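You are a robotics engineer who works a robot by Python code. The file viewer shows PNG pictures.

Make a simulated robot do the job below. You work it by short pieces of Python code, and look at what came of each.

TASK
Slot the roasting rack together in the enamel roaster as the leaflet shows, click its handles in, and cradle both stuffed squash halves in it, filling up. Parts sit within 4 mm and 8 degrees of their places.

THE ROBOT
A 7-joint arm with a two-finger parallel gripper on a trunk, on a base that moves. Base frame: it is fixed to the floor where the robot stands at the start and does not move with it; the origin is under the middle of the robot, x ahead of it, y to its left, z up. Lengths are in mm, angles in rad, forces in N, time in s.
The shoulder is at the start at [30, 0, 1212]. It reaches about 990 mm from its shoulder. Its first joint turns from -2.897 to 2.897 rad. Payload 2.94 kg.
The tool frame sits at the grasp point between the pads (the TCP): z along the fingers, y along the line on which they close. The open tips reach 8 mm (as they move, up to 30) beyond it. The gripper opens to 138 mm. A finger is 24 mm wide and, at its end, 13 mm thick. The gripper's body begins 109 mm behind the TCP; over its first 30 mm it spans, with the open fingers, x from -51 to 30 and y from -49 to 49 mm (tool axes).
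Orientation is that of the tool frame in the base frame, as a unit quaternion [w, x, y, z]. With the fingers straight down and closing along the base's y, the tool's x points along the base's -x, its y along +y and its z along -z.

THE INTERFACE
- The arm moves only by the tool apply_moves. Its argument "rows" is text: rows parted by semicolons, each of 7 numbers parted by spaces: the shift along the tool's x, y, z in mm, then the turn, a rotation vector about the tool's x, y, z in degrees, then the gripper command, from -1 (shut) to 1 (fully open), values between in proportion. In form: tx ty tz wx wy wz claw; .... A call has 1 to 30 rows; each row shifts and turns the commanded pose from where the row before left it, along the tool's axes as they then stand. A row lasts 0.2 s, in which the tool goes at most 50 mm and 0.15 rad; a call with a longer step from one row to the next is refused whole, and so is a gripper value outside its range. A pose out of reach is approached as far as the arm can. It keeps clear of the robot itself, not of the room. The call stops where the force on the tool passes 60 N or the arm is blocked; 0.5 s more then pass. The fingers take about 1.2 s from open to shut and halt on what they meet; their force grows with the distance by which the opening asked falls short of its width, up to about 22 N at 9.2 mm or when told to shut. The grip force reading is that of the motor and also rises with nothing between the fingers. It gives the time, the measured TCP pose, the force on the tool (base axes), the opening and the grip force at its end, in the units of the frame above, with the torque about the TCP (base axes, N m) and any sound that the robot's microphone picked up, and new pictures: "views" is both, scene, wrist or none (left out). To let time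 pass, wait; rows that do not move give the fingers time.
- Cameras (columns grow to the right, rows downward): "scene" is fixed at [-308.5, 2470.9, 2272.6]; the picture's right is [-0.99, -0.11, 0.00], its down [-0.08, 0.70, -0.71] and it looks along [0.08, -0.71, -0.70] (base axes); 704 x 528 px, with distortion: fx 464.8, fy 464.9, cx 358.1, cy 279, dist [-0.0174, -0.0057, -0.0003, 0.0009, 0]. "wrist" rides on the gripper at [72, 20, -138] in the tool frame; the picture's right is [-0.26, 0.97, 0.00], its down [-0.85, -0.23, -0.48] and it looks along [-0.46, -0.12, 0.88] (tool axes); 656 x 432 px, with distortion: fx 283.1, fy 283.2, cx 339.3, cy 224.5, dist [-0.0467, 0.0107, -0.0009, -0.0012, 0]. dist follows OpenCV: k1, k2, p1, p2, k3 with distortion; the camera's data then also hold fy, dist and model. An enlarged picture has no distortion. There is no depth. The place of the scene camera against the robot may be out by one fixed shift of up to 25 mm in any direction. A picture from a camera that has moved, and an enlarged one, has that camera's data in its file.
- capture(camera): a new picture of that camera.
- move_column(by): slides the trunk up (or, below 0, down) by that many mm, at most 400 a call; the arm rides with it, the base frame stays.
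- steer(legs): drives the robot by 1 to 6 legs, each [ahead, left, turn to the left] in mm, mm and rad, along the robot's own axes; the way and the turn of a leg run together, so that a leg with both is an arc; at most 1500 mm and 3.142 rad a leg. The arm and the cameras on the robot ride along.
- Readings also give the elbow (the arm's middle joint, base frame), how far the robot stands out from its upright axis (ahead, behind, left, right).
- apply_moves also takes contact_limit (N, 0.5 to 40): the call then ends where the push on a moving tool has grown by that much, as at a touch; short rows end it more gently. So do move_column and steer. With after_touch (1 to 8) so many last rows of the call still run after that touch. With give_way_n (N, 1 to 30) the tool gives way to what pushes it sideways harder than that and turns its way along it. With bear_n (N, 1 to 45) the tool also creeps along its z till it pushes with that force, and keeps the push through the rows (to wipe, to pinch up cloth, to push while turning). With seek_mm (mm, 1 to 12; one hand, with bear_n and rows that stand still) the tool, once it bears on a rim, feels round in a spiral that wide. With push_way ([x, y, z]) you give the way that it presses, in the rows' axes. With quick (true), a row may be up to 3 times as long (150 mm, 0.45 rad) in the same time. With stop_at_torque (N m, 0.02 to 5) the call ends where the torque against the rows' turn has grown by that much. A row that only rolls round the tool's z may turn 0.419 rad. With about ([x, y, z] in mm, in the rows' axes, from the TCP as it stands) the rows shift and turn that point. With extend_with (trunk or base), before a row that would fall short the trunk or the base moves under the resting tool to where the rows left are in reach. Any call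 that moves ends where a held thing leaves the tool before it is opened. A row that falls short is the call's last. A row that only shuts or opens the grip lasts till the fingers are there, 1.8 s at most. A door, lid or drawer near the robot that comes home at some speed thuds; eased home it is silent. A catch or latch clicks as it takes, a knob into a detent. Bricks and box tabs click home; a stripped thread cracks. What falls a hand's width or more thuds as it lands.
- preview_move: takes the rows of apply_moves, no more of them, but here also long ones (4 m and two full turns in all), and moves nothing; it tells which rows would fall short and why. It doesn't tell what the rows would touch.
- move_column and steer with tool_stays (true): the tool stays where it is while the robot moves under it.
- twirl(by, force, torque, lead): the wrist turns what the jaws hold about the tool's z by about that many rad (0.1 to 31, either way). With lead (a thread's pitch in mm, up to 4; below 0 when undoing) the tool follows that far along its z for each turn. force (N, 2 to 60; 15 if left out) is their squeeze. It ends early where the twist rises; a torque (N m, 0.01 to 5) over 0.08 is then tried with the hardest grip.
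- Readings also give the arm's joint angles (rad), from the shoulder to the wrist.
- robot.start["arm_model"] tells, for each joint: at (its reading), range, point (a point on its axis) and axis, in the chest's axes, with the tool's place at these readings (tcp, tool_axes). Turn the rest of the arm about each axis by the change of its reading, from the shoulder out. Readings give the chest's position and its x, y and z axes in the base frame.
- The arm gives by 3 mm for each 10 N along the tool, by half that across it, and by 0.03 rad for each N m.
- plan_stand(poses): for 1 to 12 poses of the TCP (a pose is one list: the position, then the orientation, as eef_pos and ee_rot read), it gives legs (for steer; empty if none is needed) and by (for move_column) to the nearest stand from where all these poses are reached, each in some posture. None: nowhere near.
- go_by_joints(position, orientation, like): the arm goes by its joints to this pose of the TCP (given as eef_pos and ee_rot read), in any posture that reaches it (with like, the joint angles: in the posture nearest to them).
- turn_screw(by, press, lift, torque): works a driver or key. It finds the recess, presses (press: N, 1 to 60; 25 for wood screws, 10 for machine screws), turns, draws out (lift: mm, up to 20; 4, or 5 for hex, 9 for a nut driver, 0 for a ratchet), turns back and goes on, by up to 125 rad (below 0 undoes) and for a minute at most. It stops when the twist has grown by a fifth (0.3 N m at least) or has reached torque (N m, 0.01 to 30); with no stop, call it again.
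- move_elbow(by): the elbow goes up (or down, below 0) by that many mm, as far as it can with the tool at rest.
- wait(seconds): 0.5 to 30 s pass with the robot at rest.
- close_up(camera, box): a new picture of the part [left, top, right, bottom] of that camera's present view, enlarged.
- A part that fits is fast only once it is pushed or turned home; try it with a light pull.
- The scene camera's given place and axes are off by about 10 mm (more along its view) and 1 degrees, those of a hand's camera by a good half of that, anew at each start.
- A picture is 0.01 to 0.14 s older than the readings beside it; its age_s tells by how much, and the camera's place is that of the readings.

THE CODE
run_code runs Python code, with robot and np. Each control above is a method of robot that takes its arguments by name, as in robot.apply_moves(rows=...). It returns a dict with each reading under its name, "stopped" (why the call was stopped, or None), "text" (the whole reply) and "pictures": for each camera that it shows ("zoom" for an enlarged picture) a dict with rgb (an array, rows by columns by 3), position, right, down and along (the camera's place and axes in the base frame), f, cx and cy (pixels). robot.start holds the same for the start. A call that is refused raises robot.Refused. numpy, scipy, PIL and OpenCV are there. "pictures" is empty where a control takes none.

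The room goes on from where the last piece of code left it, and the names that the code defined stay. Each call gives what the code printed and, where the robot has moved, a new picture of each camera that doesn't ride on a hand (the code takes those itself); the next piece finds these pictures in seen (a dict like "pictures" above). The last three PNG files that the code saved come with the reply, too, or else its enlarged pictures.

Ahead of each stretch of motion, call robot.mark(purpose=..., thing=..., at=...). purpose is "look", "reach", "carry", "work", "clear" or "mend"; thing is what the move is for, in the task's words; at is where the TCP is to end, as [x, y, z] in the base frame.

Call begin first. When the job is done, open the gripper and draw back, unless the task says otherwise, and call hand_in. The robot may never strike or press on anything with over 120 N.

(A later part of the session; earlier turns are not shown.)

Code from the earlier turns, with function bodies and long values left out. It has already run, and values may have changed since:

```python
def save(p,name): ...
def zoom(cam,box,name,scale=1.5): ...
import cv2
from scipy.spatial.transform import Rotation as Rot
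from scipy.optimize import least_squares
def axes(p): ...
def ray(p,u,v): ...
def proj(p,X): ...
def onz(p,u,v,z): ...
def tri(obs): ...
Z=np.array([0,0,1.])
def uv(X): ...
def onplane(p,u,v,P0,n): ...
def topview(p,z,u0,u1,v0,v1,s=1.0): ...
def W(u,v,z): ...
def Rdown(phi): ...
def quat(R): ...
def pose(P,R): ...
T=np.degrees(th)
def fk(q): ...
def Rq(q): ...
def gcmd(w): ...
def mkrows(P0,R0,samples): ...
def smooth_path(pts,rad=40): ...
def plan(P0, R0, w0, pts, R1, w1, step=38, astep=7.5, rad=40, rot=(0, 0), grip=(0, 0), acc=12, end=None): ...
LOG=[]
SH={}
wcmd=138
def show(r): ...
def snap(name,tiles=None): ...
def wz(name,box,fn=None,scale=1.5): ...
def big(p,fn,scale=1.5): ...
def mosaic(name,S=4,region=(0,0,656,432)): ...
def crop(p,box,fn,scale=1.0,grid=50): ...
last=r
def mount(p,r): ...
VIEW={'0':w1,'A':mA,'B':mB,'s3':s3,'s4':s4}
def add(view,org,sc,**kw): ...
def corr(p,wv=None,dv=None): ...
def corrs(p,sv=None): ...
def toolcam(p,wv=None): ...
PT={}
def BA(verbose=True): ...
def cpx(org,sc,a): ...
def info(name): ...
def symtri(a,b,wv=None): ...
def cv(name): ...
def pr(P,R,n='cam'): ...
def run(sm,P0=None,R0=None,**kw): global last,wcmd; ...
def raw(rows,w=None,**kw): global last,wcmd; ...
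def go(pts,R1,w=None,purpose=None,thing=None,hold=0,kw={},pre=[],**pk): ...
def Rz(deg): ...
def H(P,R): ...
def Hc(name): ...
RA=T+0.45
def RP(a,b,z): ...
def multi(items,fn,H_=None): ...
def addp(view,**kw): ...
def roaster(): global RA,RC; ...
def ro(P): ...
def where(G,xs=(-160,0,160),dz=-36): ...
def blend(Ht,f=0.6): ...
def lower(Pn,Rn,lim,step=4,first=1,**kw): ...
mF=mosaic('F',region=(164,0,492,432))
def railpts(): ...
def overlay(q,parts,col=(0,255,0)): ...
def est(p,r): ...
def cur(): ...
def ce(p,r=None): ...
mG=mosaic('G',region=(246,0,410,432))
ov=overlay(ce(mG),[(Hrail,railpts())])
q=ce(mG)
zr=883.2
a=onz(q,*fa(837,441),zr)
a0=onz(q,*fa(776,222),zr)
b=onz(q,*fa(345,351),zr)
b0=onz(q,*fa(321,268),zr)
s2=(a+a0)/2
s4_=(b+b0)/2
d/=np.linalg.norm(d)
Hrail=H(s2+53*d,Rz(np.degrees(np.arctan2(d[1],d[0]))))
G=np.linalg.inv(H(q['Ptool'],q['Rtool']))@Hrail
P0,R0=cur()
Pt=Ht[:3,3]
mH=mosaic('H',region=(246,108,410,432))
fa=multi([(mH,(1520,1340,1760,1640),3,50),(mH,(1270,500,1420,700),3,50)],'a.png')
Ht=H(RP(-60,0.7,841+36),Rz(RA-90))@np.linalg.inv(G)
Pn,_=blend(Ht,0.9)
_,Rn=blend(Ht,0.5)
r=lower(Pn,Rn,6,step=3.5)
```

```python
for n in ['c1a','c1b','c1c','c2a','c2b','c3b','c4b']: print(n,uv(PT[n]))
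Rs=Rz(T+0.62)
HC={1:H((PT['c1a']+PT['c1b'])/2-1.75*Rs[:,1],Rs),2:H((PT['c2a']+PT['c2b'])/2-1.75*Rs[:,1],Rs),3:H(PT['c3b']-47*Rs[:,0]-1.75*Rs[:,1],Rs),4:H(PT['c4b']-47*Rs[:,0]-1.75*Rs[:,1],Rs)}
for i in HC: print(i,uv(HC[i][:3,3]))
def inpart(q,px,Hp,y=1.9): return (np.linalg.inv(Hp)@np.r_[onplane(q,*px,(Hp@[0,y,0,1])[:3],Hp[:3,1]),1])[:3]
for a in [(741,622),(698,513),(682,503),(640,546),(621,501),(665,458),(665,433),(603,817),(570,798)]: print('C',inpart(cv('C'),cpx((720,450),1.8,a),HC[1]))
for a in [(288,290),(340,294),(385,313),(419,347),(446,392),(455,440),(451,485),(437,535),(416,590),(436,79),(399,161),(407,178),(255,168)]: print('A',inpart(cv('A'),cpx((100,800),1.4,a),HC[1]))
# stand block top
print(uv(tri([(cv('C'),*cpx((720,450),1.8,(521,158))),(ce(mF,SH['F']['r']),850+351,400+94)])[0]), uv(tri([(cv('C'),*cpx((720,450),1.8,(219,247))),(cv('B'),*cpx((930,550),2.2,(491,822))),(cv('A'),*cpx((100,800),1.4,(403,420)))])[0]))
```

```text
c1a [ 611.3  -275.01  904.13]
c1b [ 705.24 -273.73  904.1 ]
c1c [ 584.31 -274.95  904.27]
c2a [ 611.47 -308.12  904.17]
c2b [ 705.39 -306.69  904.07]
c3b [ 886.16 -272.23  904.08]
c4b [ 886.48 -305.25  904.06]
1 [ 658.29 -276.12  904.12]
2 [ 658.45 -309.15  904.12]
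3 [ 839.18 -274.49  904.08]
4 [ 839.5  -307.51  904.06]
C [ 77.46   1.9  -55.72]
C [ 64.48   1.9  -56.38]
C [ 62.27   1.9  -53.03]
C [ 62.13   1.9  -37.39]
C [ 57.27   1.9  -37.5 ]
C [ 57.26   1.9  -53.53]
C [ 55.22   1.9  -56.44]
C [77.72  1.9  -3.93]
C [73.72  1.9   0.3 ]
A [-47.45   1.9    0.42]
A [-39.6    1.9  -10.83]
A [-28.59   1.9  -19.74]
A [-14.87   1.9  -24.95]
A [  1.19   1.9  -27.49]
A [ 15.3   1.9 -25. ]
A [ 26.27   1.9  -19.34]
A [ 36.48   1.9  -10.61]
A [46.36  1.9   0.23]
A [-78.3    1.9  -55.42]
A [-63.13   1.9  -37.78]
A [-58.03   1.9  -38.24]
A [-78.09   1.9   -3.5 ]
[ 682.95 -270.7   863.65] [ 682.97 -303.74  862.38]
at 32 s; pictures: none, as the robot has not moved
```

```python
CMD=dict(zip('PR',cur()),n=1)
def send(rows,**kw):
    global last
    r=robot.apply_moves(rows='; '.join(rows),**kw); last=r; LOG.append(r); show(r)
    P,R=CMD['P'],CMD['R']
    for row in rows:
        v=np.array(row.split(),float); P=P+R@v[:3]; R=R@Rot.from_rotvec(np.radians(v[3:6])).as_matrix()
    Pm,Rm=cur(); pr(Pm,Rm,'est')
    if r['stopped']:
        P=P.copy(); P[2]=Pm[2]
        if np.linalg.norm(P-Pm)>4: P=Pm
    e=Rot.from_matrix(Rm@R.T).as_rotvec(); print('   err vs cmd',uv(Pm-P),np.degrees(uv(e)))
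    if np.linalg.norm(e)>0.03: R=Rm; e=e*0
    f=0
    if np.linalg.norm(r['contact_force'])<4 and any(np.abs(np.array(x.split(),float)[:6]).max()>0 for x in rows): CMD['n']+=1; f=max(1/CMD['n'],0.2)
    CMD['P']=P+(max(f,0.5) if f else 0)*(Pm-P); CMD['R']=Rot.from_rotvec(f*e).as_matrix()@R
    return r
def run(sm,P0=None,R0=None,**kw):
    global wcmd
    if P0 is None: P0,R0=CMD['P'],CMD['R']
    r=send(mkrows(P0,R0,sm),**kw); wcmd=sm[-1][2]; return r
def raw(rows,w=None,**kw):
    global wcmd
    w=wcmd if w is None else w
    r=send([' '.join('%.3f'%v for v in (list(x)+[0]*6)[:6])+' %.4f'%gcmd(w) for x in rows],**kw); wcmd=w; return r
def go(pts,R1,w=None,purpose=None,thing=None,hold=0,kw={},**pk):
    P0,R0=CMD['P'],CMD['R']; w=wcmd if w is None else w
    sm=plan(P0,R0,wcmd,pts,R1,w,**pk); sm+= [sm[-1]]*hold
    pv=robot.preview_move(rows='; '.join(mkrows(P0,R0,sm)))['text']
    if 'every row is in reach' not in pv: raise RuntimeError('NOT RUN: '+pv)
    if purpose: robot.mark(purpose=purpose,thing=thing,at=[float(v) for v in pts[-1]])
    print(len(sm),'rows to',uv(pts[-1])); return run(sm,P0,R0,**kw)
def up(z): return CMD['P']*[1,1,0]+z*Z
def at(P,z): return np.array(P)[:3]*[1,1,0]+z*Z
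def mark(purpose,thing,P=None): robot.mark(purpose=purpose,thing=thing,at=[float(v) for v in (CMD['P'] if P is None else P)])
def cradpts():
    h=[(0,-27.3),(15,-25),(27.5,-19.5),(38,-10.7),(47,0),(74,0),(78,-4),(78,-56),(64.5,-56),(62.5,-53),(62.5,-38),(57.5,-38),(57.5,-53),(55.5,-56)]
    return h+[(-x,z) for x,z in h[::-1]]
mark('clear','second rack rail'); r=raw([[0]],16)
Pt=at(HC[1][:3,3],893.5)
r=go([up(965),at(Pt,965),Pt],Rdown(T+0.62),16,'reach','first rack cradle',rad=[45,25],rot=(45,70),acc=11,end=7)
mI=mosaic('I',region=(246,0,410,432)); 
ov=overlay(ce(mI),[(HC[1],cradpts())])
multi([(ov,(1050,40,1750,1850),0.6,100),(mI,(1050,40,1750,1850),0.6,100)],'a.png');
```

```text
t 32.8 stop None | uvz [426.02 115.77 885.9 ] head -89.48 tiltUV [ 0.1  -0.48] | F [-0.69  0.36  0.5 ] M [ 0.03  0.   -0.01] w 16.0 gf 0.0
    mean force: [-0.3, -0.26, -0.03]
    joint angles: [-1.491, 0.784, -0.829, 2.433, 1.374, 0.555, 1.047]
    joints allow a turn about the tool's z of: [1.92, -6.283]
est [426.82 116.95 886.33] head -89.42 [ 0.03 -0.41]
   err vs cmd [0.26 0.63 0.26] [-0.5  -0.34  0.01]
20 rows to [ 658.29 -276.12  893.5 ]
t 37.3 stop None | uvz [ 656.48 -277.34  896.4 ] head 0.55 tiltUV [-0.02 -0.47] | F [ 0.58  0.68 -0.5 ] M [ 0.02  0.01 -0.02] w 16.0 gf 0.1
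    joint angles: [-0.054, 0.888, -0.593, 1.78, 0.726, 0.7, -0.956]
    joints allow a turn about the tool's z of: [4.189, -3.316]
est [ 657.41 -276.51  895.94] head 0.55 [ 0.04 -0.45]
   err vs cmd [-0.86 -0.39  2.45] [-0.45 -0.04 -0.06]
at 37 s; pictures: scene, a.png
```

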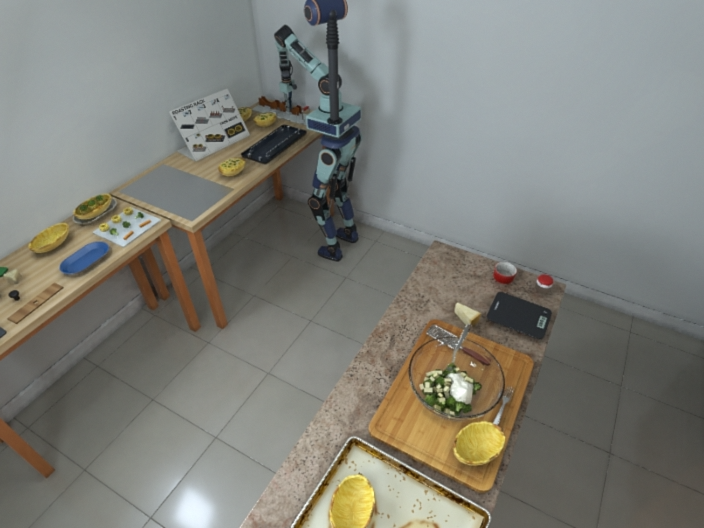

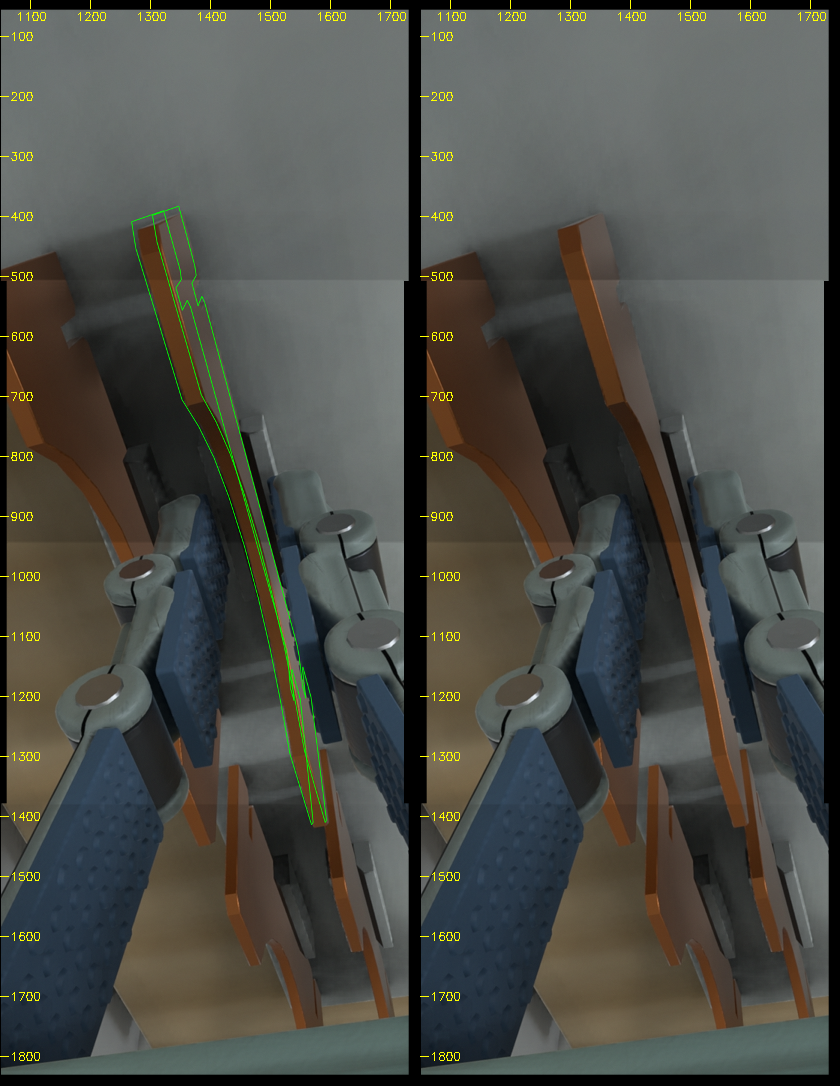

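```python
def settle_grip(d,thing,w=0):
    P=CMD['P']+W(*d); mark('reach',thing,P)
    return run([(P,CMD['R'],wcmd),(P,CMD['R'],w)])
r=settle_grip([1.5,0.8,-3.6],'first rack cradle')
mI=mosaic('I',region=(246,0,410,432))
def cradcrop(m,fn='a.png'): return multi([(m,(1230,370,1430,770),2.5,50),(m,(1470,1200,1670,1500),2.5,50)],fn)
fa=cradcrop(mI)
```

```text
t 37.9 stop None | uvz [ 659.45 -275.12  892.3 ] head 0.55 tiltUV [-0.02 -0.47] | F [-0.15  0.37 -0.5 ] M [-0.04  0.09  0.01] w 4.2 gf 20.1
    joint angles: [-0.052, 0.897, -0.588, 1.773, 0.73, 0.698, -0.953]
    joints allow a turn about the tool's z of: [4.189, -3.491]
est [ 658.96 -275.63  892.9 ] head 0.49 [ 0.05 -0.42]
   err vs cmd [-0.39 -0.11  1.78] [-0.2  -0.03 -0.09]
at 38 s; pictures: scene, a.png
```

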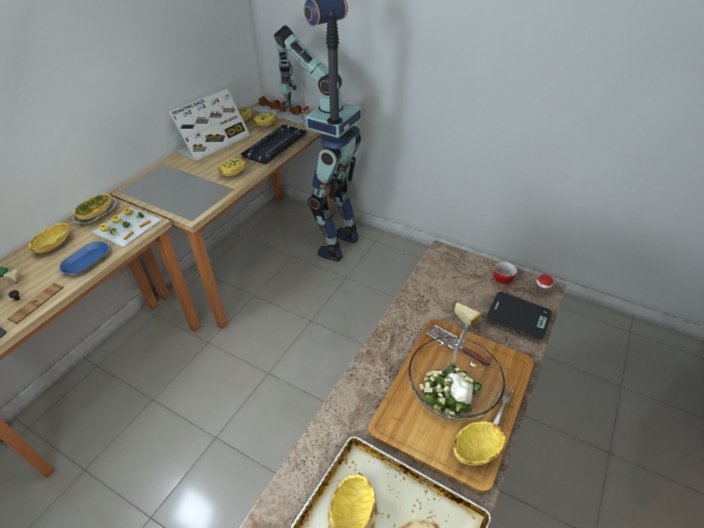

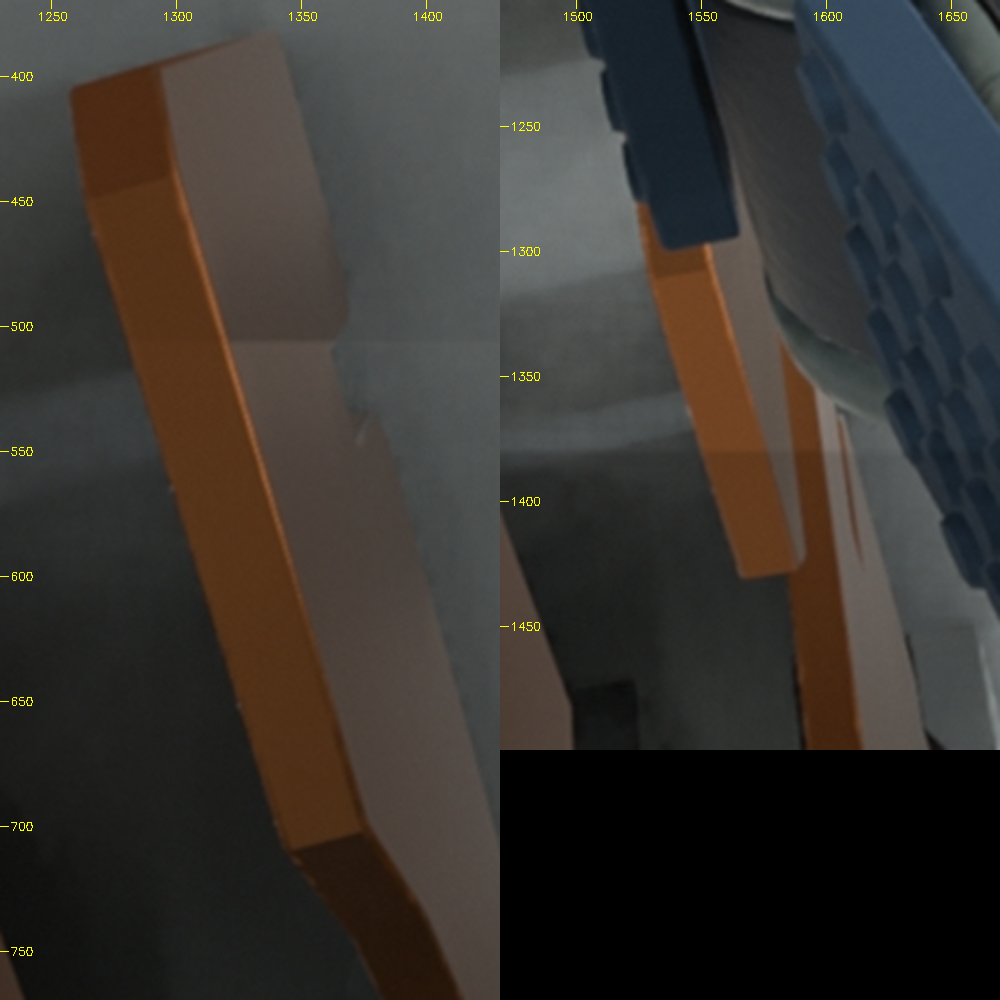

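```python
def fitG(m,obs,G0,sp=1.5,sa=0.4,extra=[]):
    tc=toolcam(m)
    def mk(x): return G0@H(x[:3],Rot.from_rotvec(np.radians(x[3:])).as_matrix())
    def res(x):
        Gx=mk(x); out=[x[:3]/sp,x[3:]/sa]
        for X,px in obs: out.append(proj(tc,(Gx@np.r_[X,1])[:3])-np.array(px))
        return np.concatenate(out)
    s=least_squares(res,np.zeros(6)); Gx=mk(s.x); print('dx',s.x,'res',s.fun[6:]); print('G',Gx[:3,3],np.degrees(Rot.from_matrix(Gx[:3,:3]@np.diag([-1,1,-1])).as_rotvec())); return Gx
CP=[(-74,0,0),(-47,0,0),(47,0,0),(74,0,0),(-78,2,-56)]
G=fitG(mI,list(zip(CP,[fa(131,189),fa(326,840),fa(682,274),fa(771,574),fa(279,31)])),np.linalg.inv(H(*cur()))@HC[1])
def carry_cradle(b,thing,hover=9):
    Ht=H(RP(0,b,879+56+hover),Rz(RA))@np.linalg.inv(G); Pt=Ht[:3,3]
    r=go([up(990),at(Pt,985),Pt],Ht[:3,:3],0,'carry',thing,rad=[30,35],rot=(70,40),acc=10,end=6)
    where(G,(-60,60),-56); return r
r=carry_cradle(133,'first rack cradle')
mJ=mosaic('J'); big(mJ,'b.png',0.5); fa=cradcrop(mJ)
sz=zoom('scene',[236,116,312,170],'c.png')
```

```text
dx [ 0.93  0.31  0.38  0.   -0.27 -0.04] res [-0.09  0.26  0.21 -0.2  -0.28  0.14  0.19 -0.1  -0.07 -0.21]
G [ -0.27  -0.26 -11.6 ] [-0.42 -0.22 -0.09]
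23 rows to [485.03 251.16 932.4 ]
t 43.0 stop None | uvz [484.59 251.49 932.7 ] head 0.55 tiltUV [-0.09 -0.14] | F [ 0.04 -0.09 -0.4 ] M [ 0.04 -0.05  0.02] w 4.2 gf 20.5
    joint angles: [-1.379, 0.721, -0.635, 1.993, 0.691, 0.66, 0.281]
    joints allow a turn about the tool's z of: [3.142, -4.712]
est [484.82 252.13 932.36] head 0.52 [-0.14 -0.23]
   err vs cmd [-0.22  0.98 -0.03] [ 0.19 -0.08  0.13]
   part [-60.14 133.99 887.87]
   part [ 59.85 134.26 888.04]
   up [-0.08 -0.19]
at 43 s; pictures: scene, b.png, a.png, c.png
```

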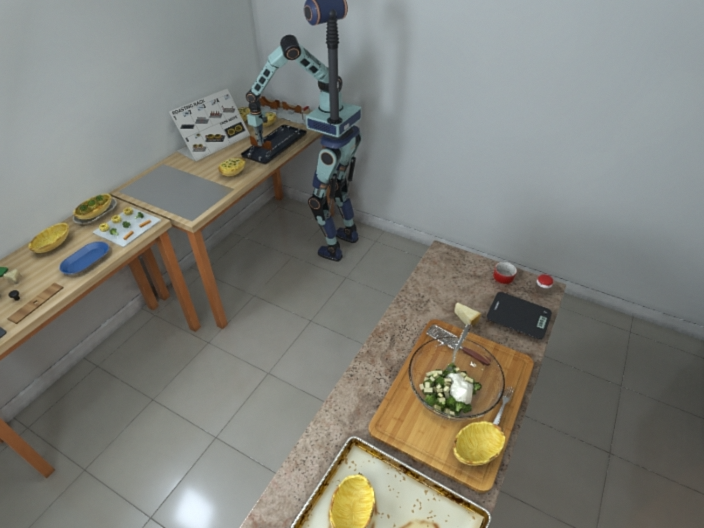

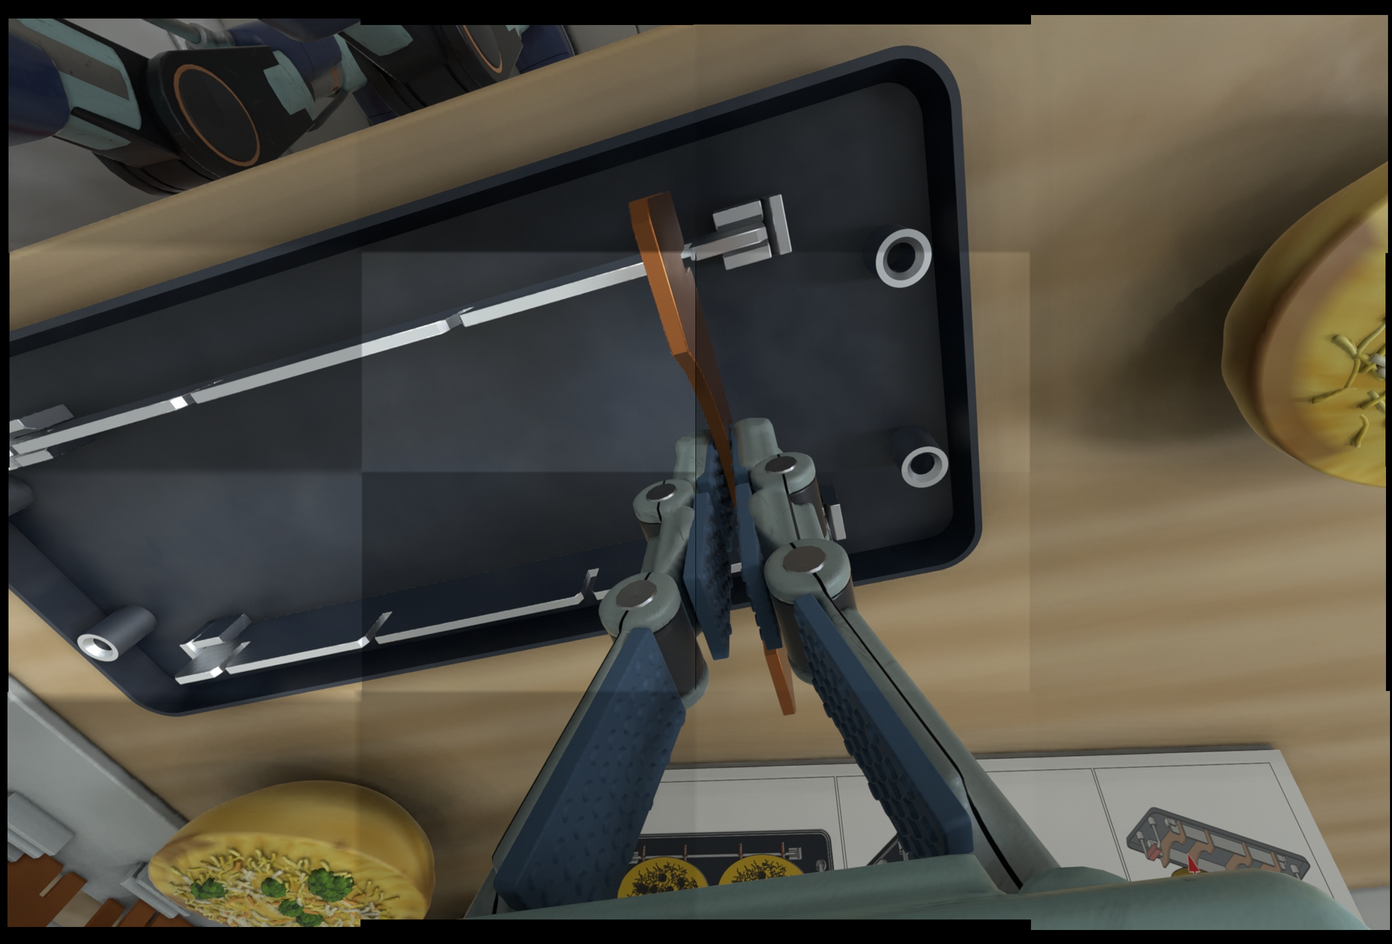

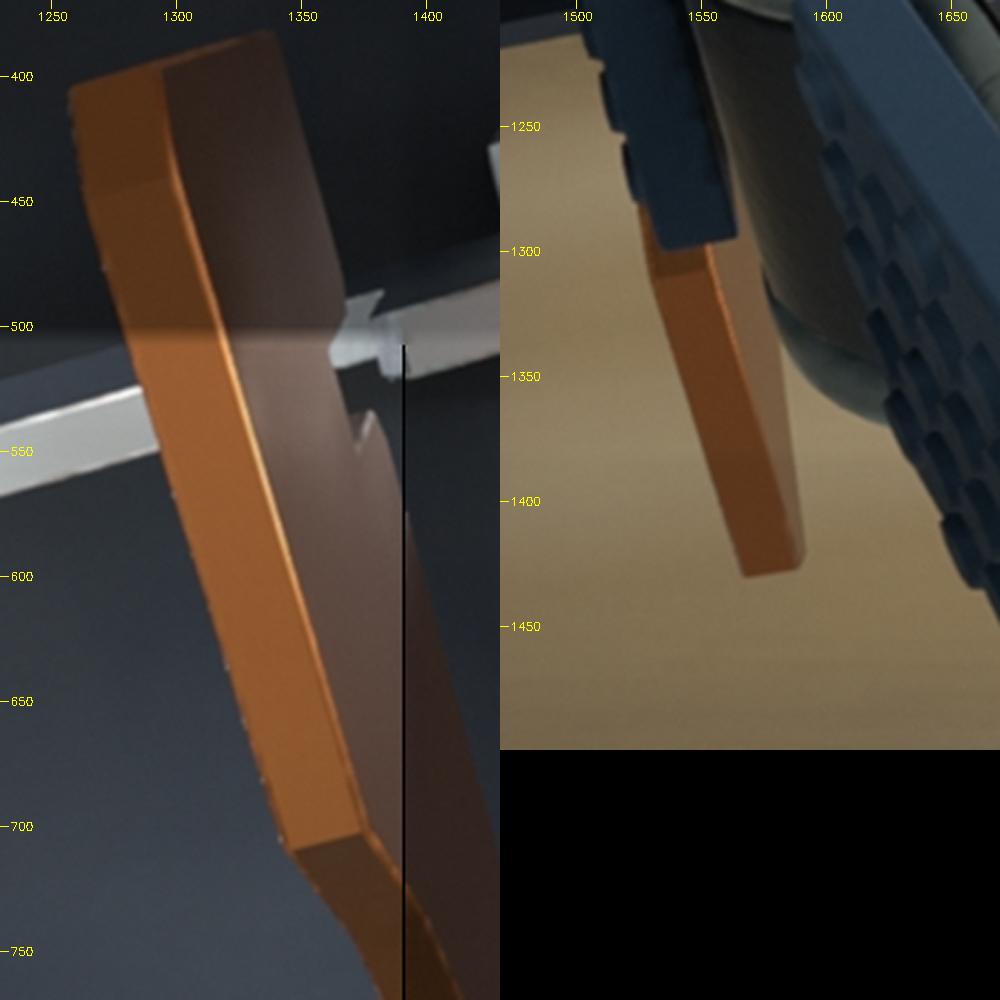

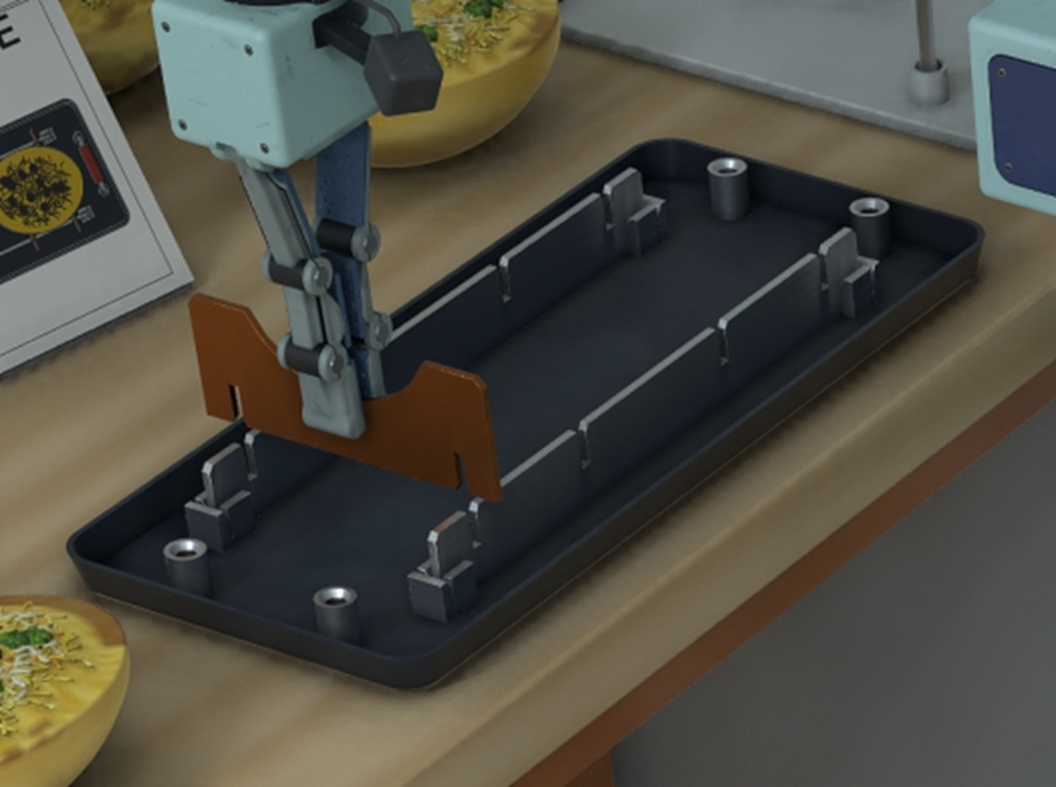

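```python
fa=multi([(mJ,(1360,370,1900,620),2.2,50)],'a.png')
fb=multi([(mJ,(840,580,1000,700),3,50),(mJ,(1110,1110,1230,1230),3,50),(mJ,(690,1200,810,1320),3,50)],'b.png')
fc=multi([(mJ,(1780,870,1920,1000),3,50),(mJ,(140,1240,280,1350),3,50),(mJ,(310,750,450,850),3,50)],'c.png')
```

```text
at 43 s; pictures: a.png, b.png, c.png
```

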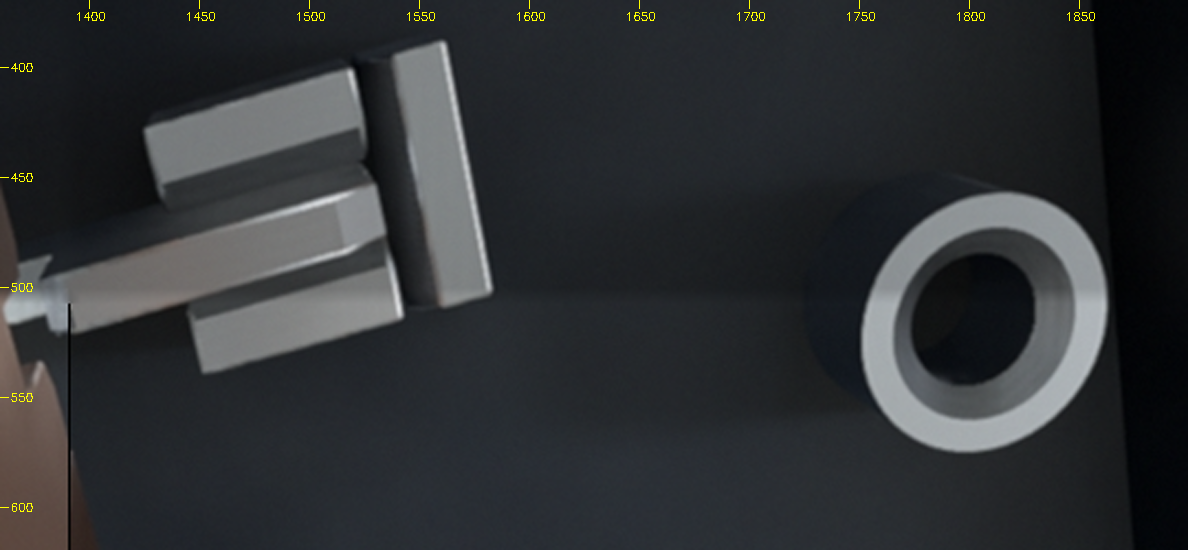

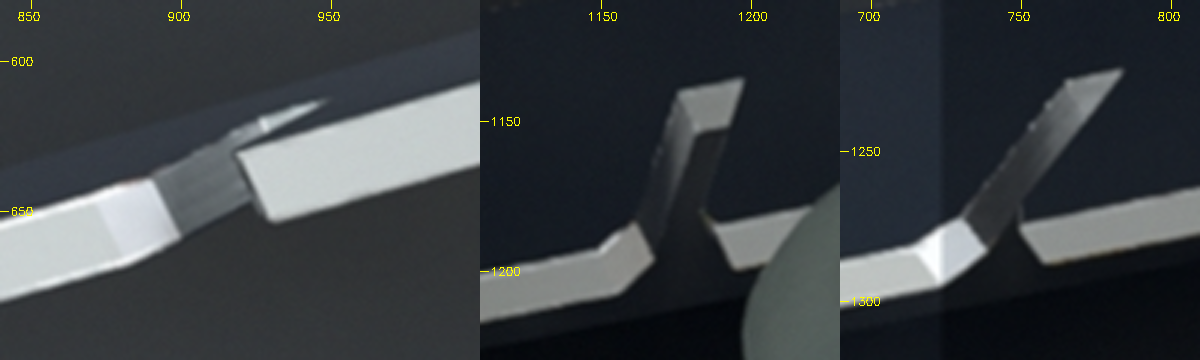

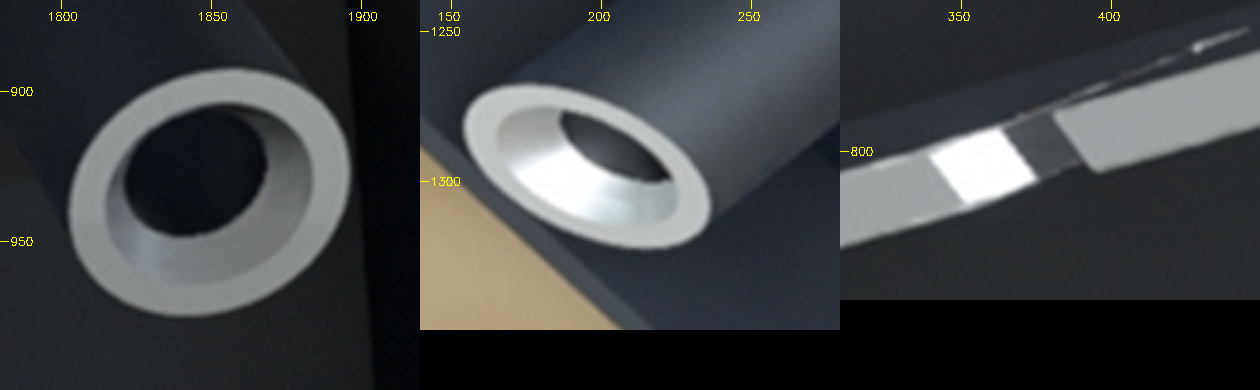

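```python
def pnp(m,obs,r=None,sp=0.7,sa=0.12):
    q0=corr(m); P,R=est(m,r or last); d0=np.r_[P-q0['Ptool'],Rot.from_matrix(R@q0['Rtool'].T).as_rotvec()]
    def res(x):
        q=corr(m,None,d0+x); return np.concatenate([x[:3]/sp,np.degrees(x[3:])/sa]+[proj(q,X)-np.array(px) for X,px in obs])
    s=least_squares(res,np.zeros(6),x_scale=[1,1,1,.003,.003,.003]); print('pnp',uv(s.x[:3]),np.degrees(uv(s.x[3:])),'res',s.fun[6:]); return corr(m,None,d0+s.x)
oJ=dict(sLN=fa(984,323),kLN1=fa(144,128),kLN2=fa(203,374),kLN3=fa(445,40),kLN4=fa(493,293),sLF=fc(209,194),sRF=fc(587,166))
q=pnp(mJ,[(PT[n],px) for n,px in oJ.items()])
for zr in (879,):
    for n,a,b in [('N53',fb(112,232),fb(254,187)),('F53',fb(608,272),fb(724,249)),('F-53',fb(926,265),fb(1030,244)),('N-53',fc(946,180),fc(1076,142)),('N133+/157',fa(69,302),fa(338,225))]:
        A_,B_=ro(onz(q,*a,zr)),ro(onz(q,*b,zr)); print(n,A_,B_,(A_+B_)/2)
Hn=H(q['Ptool'],q['Rtool'])@G
for x in (-60,60): print(ro(Hn@[x,0,-56,1]))
for a in [(862,345),(1107,300),(895,338),(1075,305)]: print(ro(onz(q,*fa(*a),865.8)))
for a in [(912,330),(1035,308)]: print(ro(onz(q,*fa(*a),862.5)))
```

```text
pnp [-0.53 -0.98 -0.22] [-0.14 -0.03 -0.08] res [-1.24 -0.09  0.55  0.13  1.27  1.   -1.15 -0.45  0.43 -0.8   0.13  0.28 -0.37 -0.16]
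N53 [-59.78  47.51 879.  ] [-60.    56.33 879.  ] [-59.89  51.92 879.  ]
F53 [ 60.03  48.54 879.  ] [ 60.07  57.42 879.  ] [ 60.05  52.98 879.  ]
F-53 [ 59.95 -57.84 879.  ] [ 59.96 -48.88 879.  ] [ 59.95 -53.36 879.  ]
N-53 [-59.58 -58.84 879.  ] [-59.64 -49.52 879.  ] [-59.61 -54.18 879.  ]
N133+/157 [-60.28 136.55 879.  ] [-60.3  155.97 879.  ] [-60.29 146.26 879.  ]
[-60.66 132.99 887.63]
[ 59.34 133.1  887.85]
[-40.83 192.63 865.8 ]
[-39.34 210.69 865.8 ]
[-40.69 195.09 865.8 ]
[-39.6  208.36 865.8 ]
[-40.32 197.12 862.5 ]
[-39.52 206.33 862.5 ]
at 43 s; pictures: none, as the robot has not moved
```

```python
def lower(da,db,dz,dh=0,lim=8,step=4.5,purpose='carry',thing='',tilt=(0,0),**kw):
    P,R=CMD['P'],CMD['R']; n=int(np.ceil(abs(dz)/step)); d=Rz(RA)@np.array([da,db,0]); Rn=Rot.from_rotvec(np.radians(Rz(RA)@np.array([tilt[0],tilt[1],dh]))).as_matrix()@R
    sm=[(P+d+Z*dz*i/n,Rn,wcmd) for i in range(1,n+1)]
    mark(purpose,thing,sm[-1][0]); return run(sm,contact_limit=lim,**kw)
r=lower(0.6,-0.6,841-887.7,0.25,thing='first rack cradle'); where(G,(-60,60),-56)
sz=zoom('scene',[236,116,312,170],'b.png')
p=zoom('wrist',[250,60,420,200],'a.png')
```

```text
t 45.4 stop None | uvz [484.65 251.08 887.6 ] head 0.55 tiltUV [-0.09 -0.14] | F [0.63 0.05 5.4 ] M [ 0.01 -0.12  0.05] w 4.2 gf 20.2
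    joint angles: [-1.326, 0.812, -0.565, 1.984, 0.784, 0.581, 0.206]
    joints allow a turn about the tool's z of: [3.142, -4.712]
est [485.   251.66 887.78] head 0.50 [-0.1  -0.21]
   err vs cmd [-0.53  0.61  2.1 ] [ 0.17 -0.09 -0.17]
   part [-59.94 133.55 843.26]
   part [ 60.06 133.79 843.49]
   up [-0.11 -0.22]
at 45 s; pictures: scene, b.png, a.png
```

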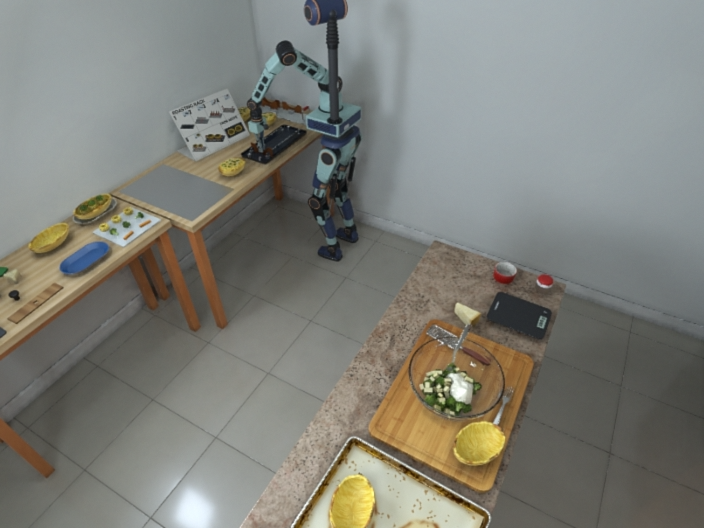

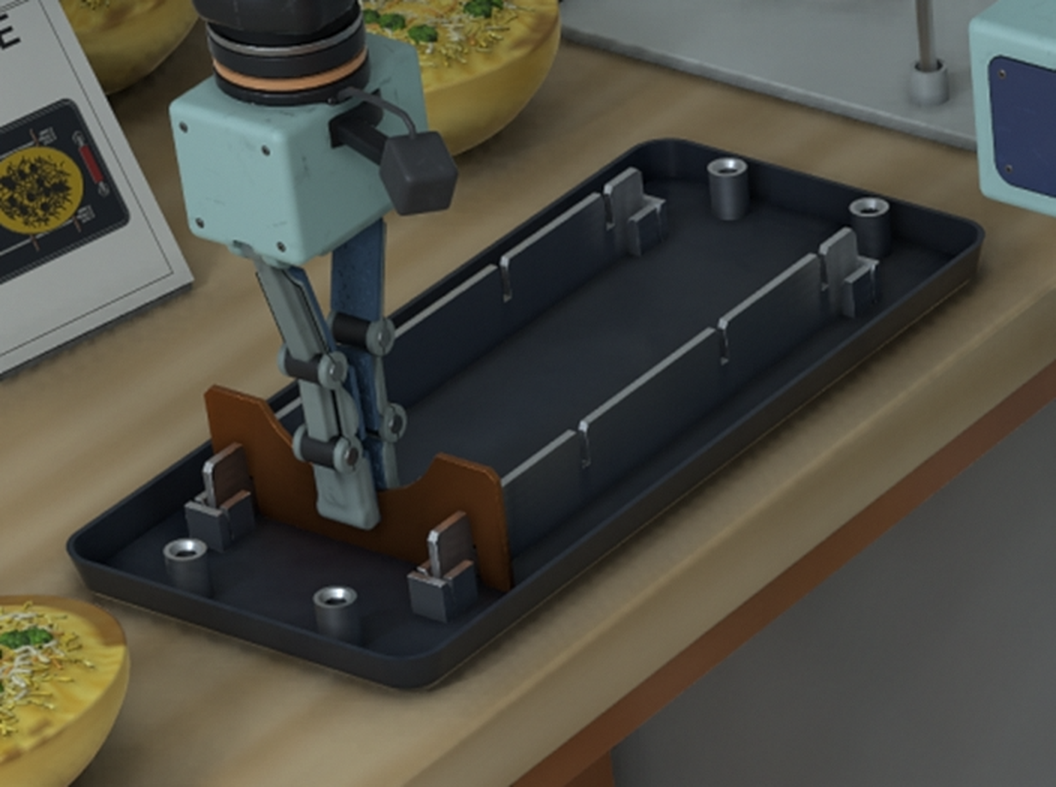

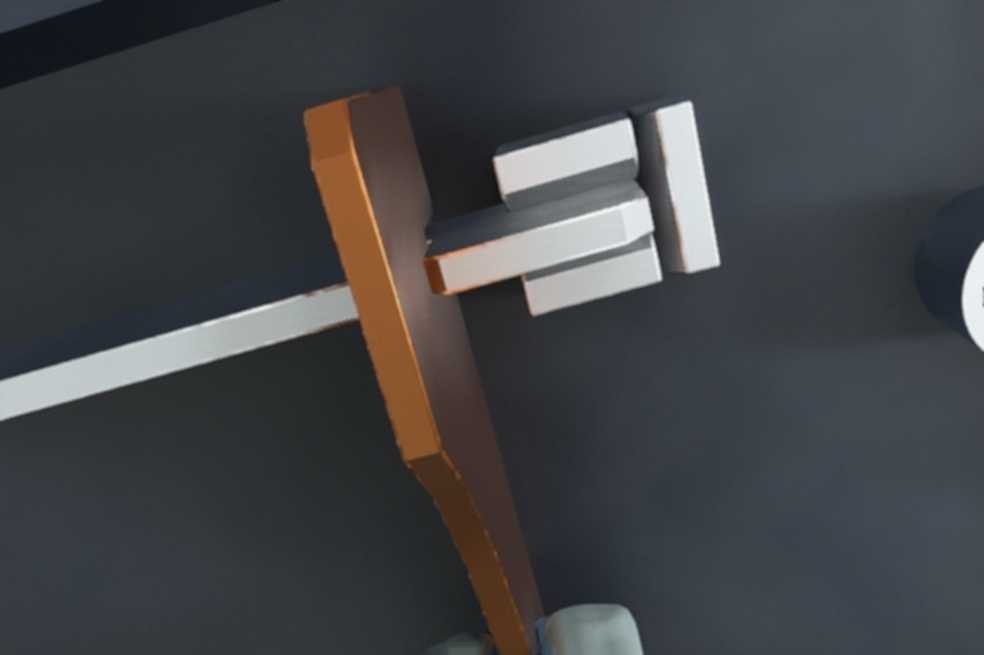

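```python
e=[uv(onz(cv('B'),*a,841)) for a in [(392,40),(1040,1200)]]; print('table right edge',e); assert max(x[1] for x in e)<-385
def fetch(i,prev,thing,zt=965):
    mark('clear',prev); raw([[0]],16)
    Pt=at(HC[i][:3,3],893.0)+W(0.5,0.2,0)
    r=go([up(zt),at(Pt,zt),Pt],Rdown(T+0.62),16,'reach',thing,rad=[40,25],rot=(45,70),acc=11,end=7)
    P,R=cur(); d=uv(Pt-P); print('left to go',d); assert r['stopped'] is None and np.linalg.norm(r['contact_force'])<4
    d[2]-=0.5
    if abs(d[1])>0.8 or d[2]<-1.5 or d[2]>2 or abs(d[0])>3: settle_grip(d,thing)
    else: raw([[0]],0)
    return mosaic('g%d'%i,region=(246,60,410,380))
mK=fetch(2,'first rack cradle','second rack cradle'); fa=cradcrop(mK)
```

```text
table right edge [array([ 392.98, -410.18,  841.  ]), array([ 804.17, -411.59,  841.  ])]
t 46.4 stop None | uvz [484.46 251.   887.5 ] head 0.55 tiltUV [-0.09 -0.14] | F [-0.1  0.5  0.5] M [ 0.01 -0.01 -0.03] w 16.1 gf 0.1
    mean force: [0.49, -0.05, 0.34]
    joint angles: [-1.326, 0.812, -0.565, 1.984, 0.782, 0.581, 0.208]
    joints allow a turn about the tool's z of: [3.142, -4.712]
est [484.95 251.49 887.66] head 0.49 [-0.1  -0.24]
   err vs cmd [-0.59  0.45  1.98] [ 0.14 -0.09 -0.18]
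23 rows to [ 658.95 -308.95  893.  ]
t 51.5 stop None | uvz [ 658.52 -311.5   894.7 ] head 0.55 tiltUV [-0.09 -0.14] | F [-0.53 -0.55  0.4 ] M [ 0.01 -0.02 -0.03] w 16.1 gf 0.1
    joint angles: [0.016, 0.922, -0.597, 1.714, 0.719, 0.737, -0.993]
    joints allow a turn about the tool's z of: [4.189, -3.316]
est [ 658.92 -310.35  894.89] head 0.48 [-0.1  -0.25]
   err vs cmd [-0.01 -1.4   1.91] [-0.26  0.1  -0.14]
left to go [ 0.03  1.4  -1.89]
t 52.3 stop None | uvz [ 657.38 -307.75  892.7 ] head 0.55 tiltUV [-0.09 -0.14] | F [-0.22  0.02 -0.5 ] M [-0.   -0.02  0.01] w 4.1 gf 19.9
    joint angles: [0.016, 0.922, -0.593, 1.721, 0.723, 0.728, -0.995]
    joints allow a turn about the tool's z of: [4.189, -3.316]
est [ 657.49 -308.29  893.13] head 0.51 [-0.08 -0.28]
   err vs cmd [-1.47 -0.03  1.58] [-0.23  0.05 -0.08]
at 52 s; pictures: scene, a.png
```

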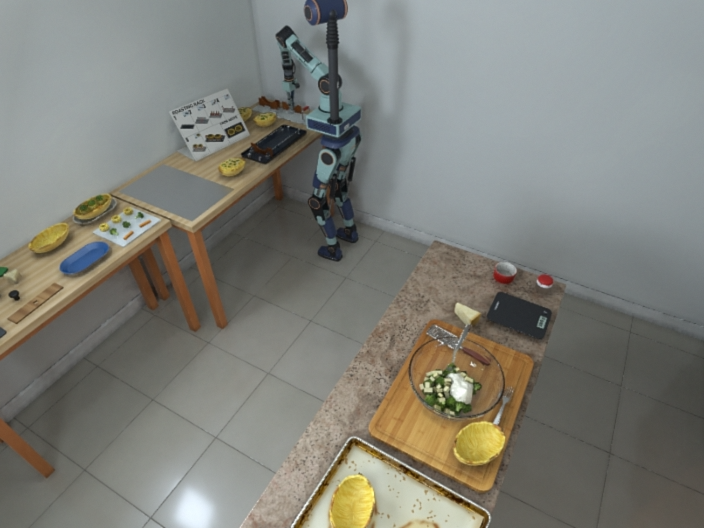

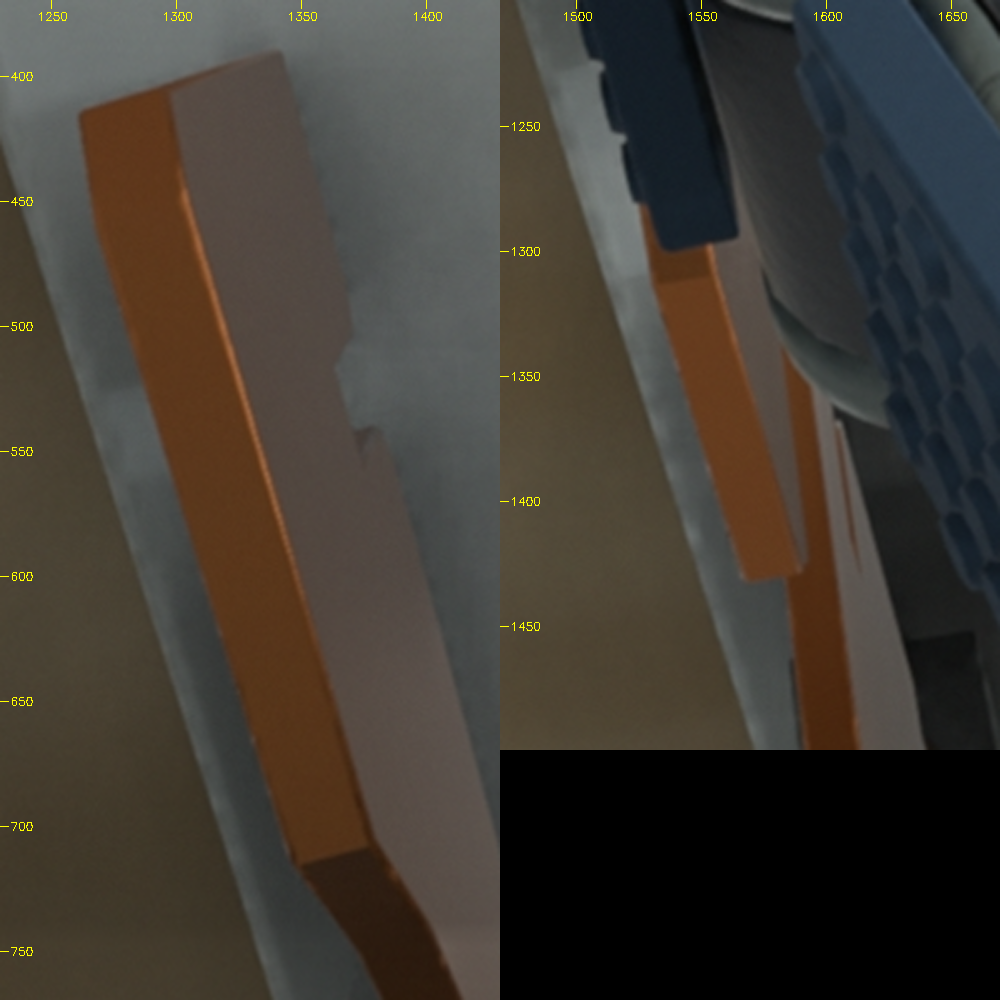

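```python
G=fitG(mK,list(zip(CP[1:],[fa(336,855),fa(686,281),fa(773,577),fa(281,50)])),np.linalg.inv(H(*cur()))@HC[2])
r=carry_cradle(52.5,'second rack cradle')
def patches(q,pts,fn,half=70,sc=2.4):
    items=[];im=q['rgb'].copy()
    for X in pts:
        u,v=proj(q,X); cv2.drawMarker(im,(int(round(u)),int(round(v))),(255,0,0),cv2.MARKER_CROSS,7,1)
    qq=dict(q,rgb=im)
    for X in pts:
        u,v=proj(q,X).astype(int); u=np.clip(u,half,im.shape[1]-half); v=np.clip(v,half,im.shape[0]-half); items.append((qq,(u-half,v-half,u+half,v+half),sc,0))
    return multi(items,fn)
mL=mosaic('L',region=(0,60,656,380)); fa=cradcrop(mL)
fb=patches(ce(mL),[PT['sLN'],PT['sLF'],PT['sRN'],PT['sRF']],'b.png')
```

```text
dx [ 0.26  0.76  0.15 -0.2  -0.17 -0.06] res [-0.1   0.26 -0.47 -0.47  0.43  0.31  0.14 -0.17]
G [ -1.19  -0.17 -11.15] [-0.08 -0.25 -0.05]
22 rows to [484.78 170.64 932.86]
t 57.1 stop None | uvz [483.91 170.45 931.7 ] head 0.33 tiltUV [-0.31 -0.18] | F [-0.48  0.12 -0.1 ] M [-0.03  0.01 -0.01] w 4.1 gf 19.9
    joint angles: [-1.258, 0.611, -0.616, 2.196, 0.702, 0.541, 0.096]
    joints allow a turn about the tool's z of: [3.316, -4.712]
est [484.46 170.71 932.67] head 0.32 [-0.26 -0.14]
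   err vs cmd [-0.31  0.07 -0.2 ] [-0.05  0.01 -0.11]
   part [-60.32  52.64 887.82]
   part [ 59.68  52.42 887.8 ]
   up [0.01 0.05]
at 57 s; pictures: scene, a.png, b.png
```

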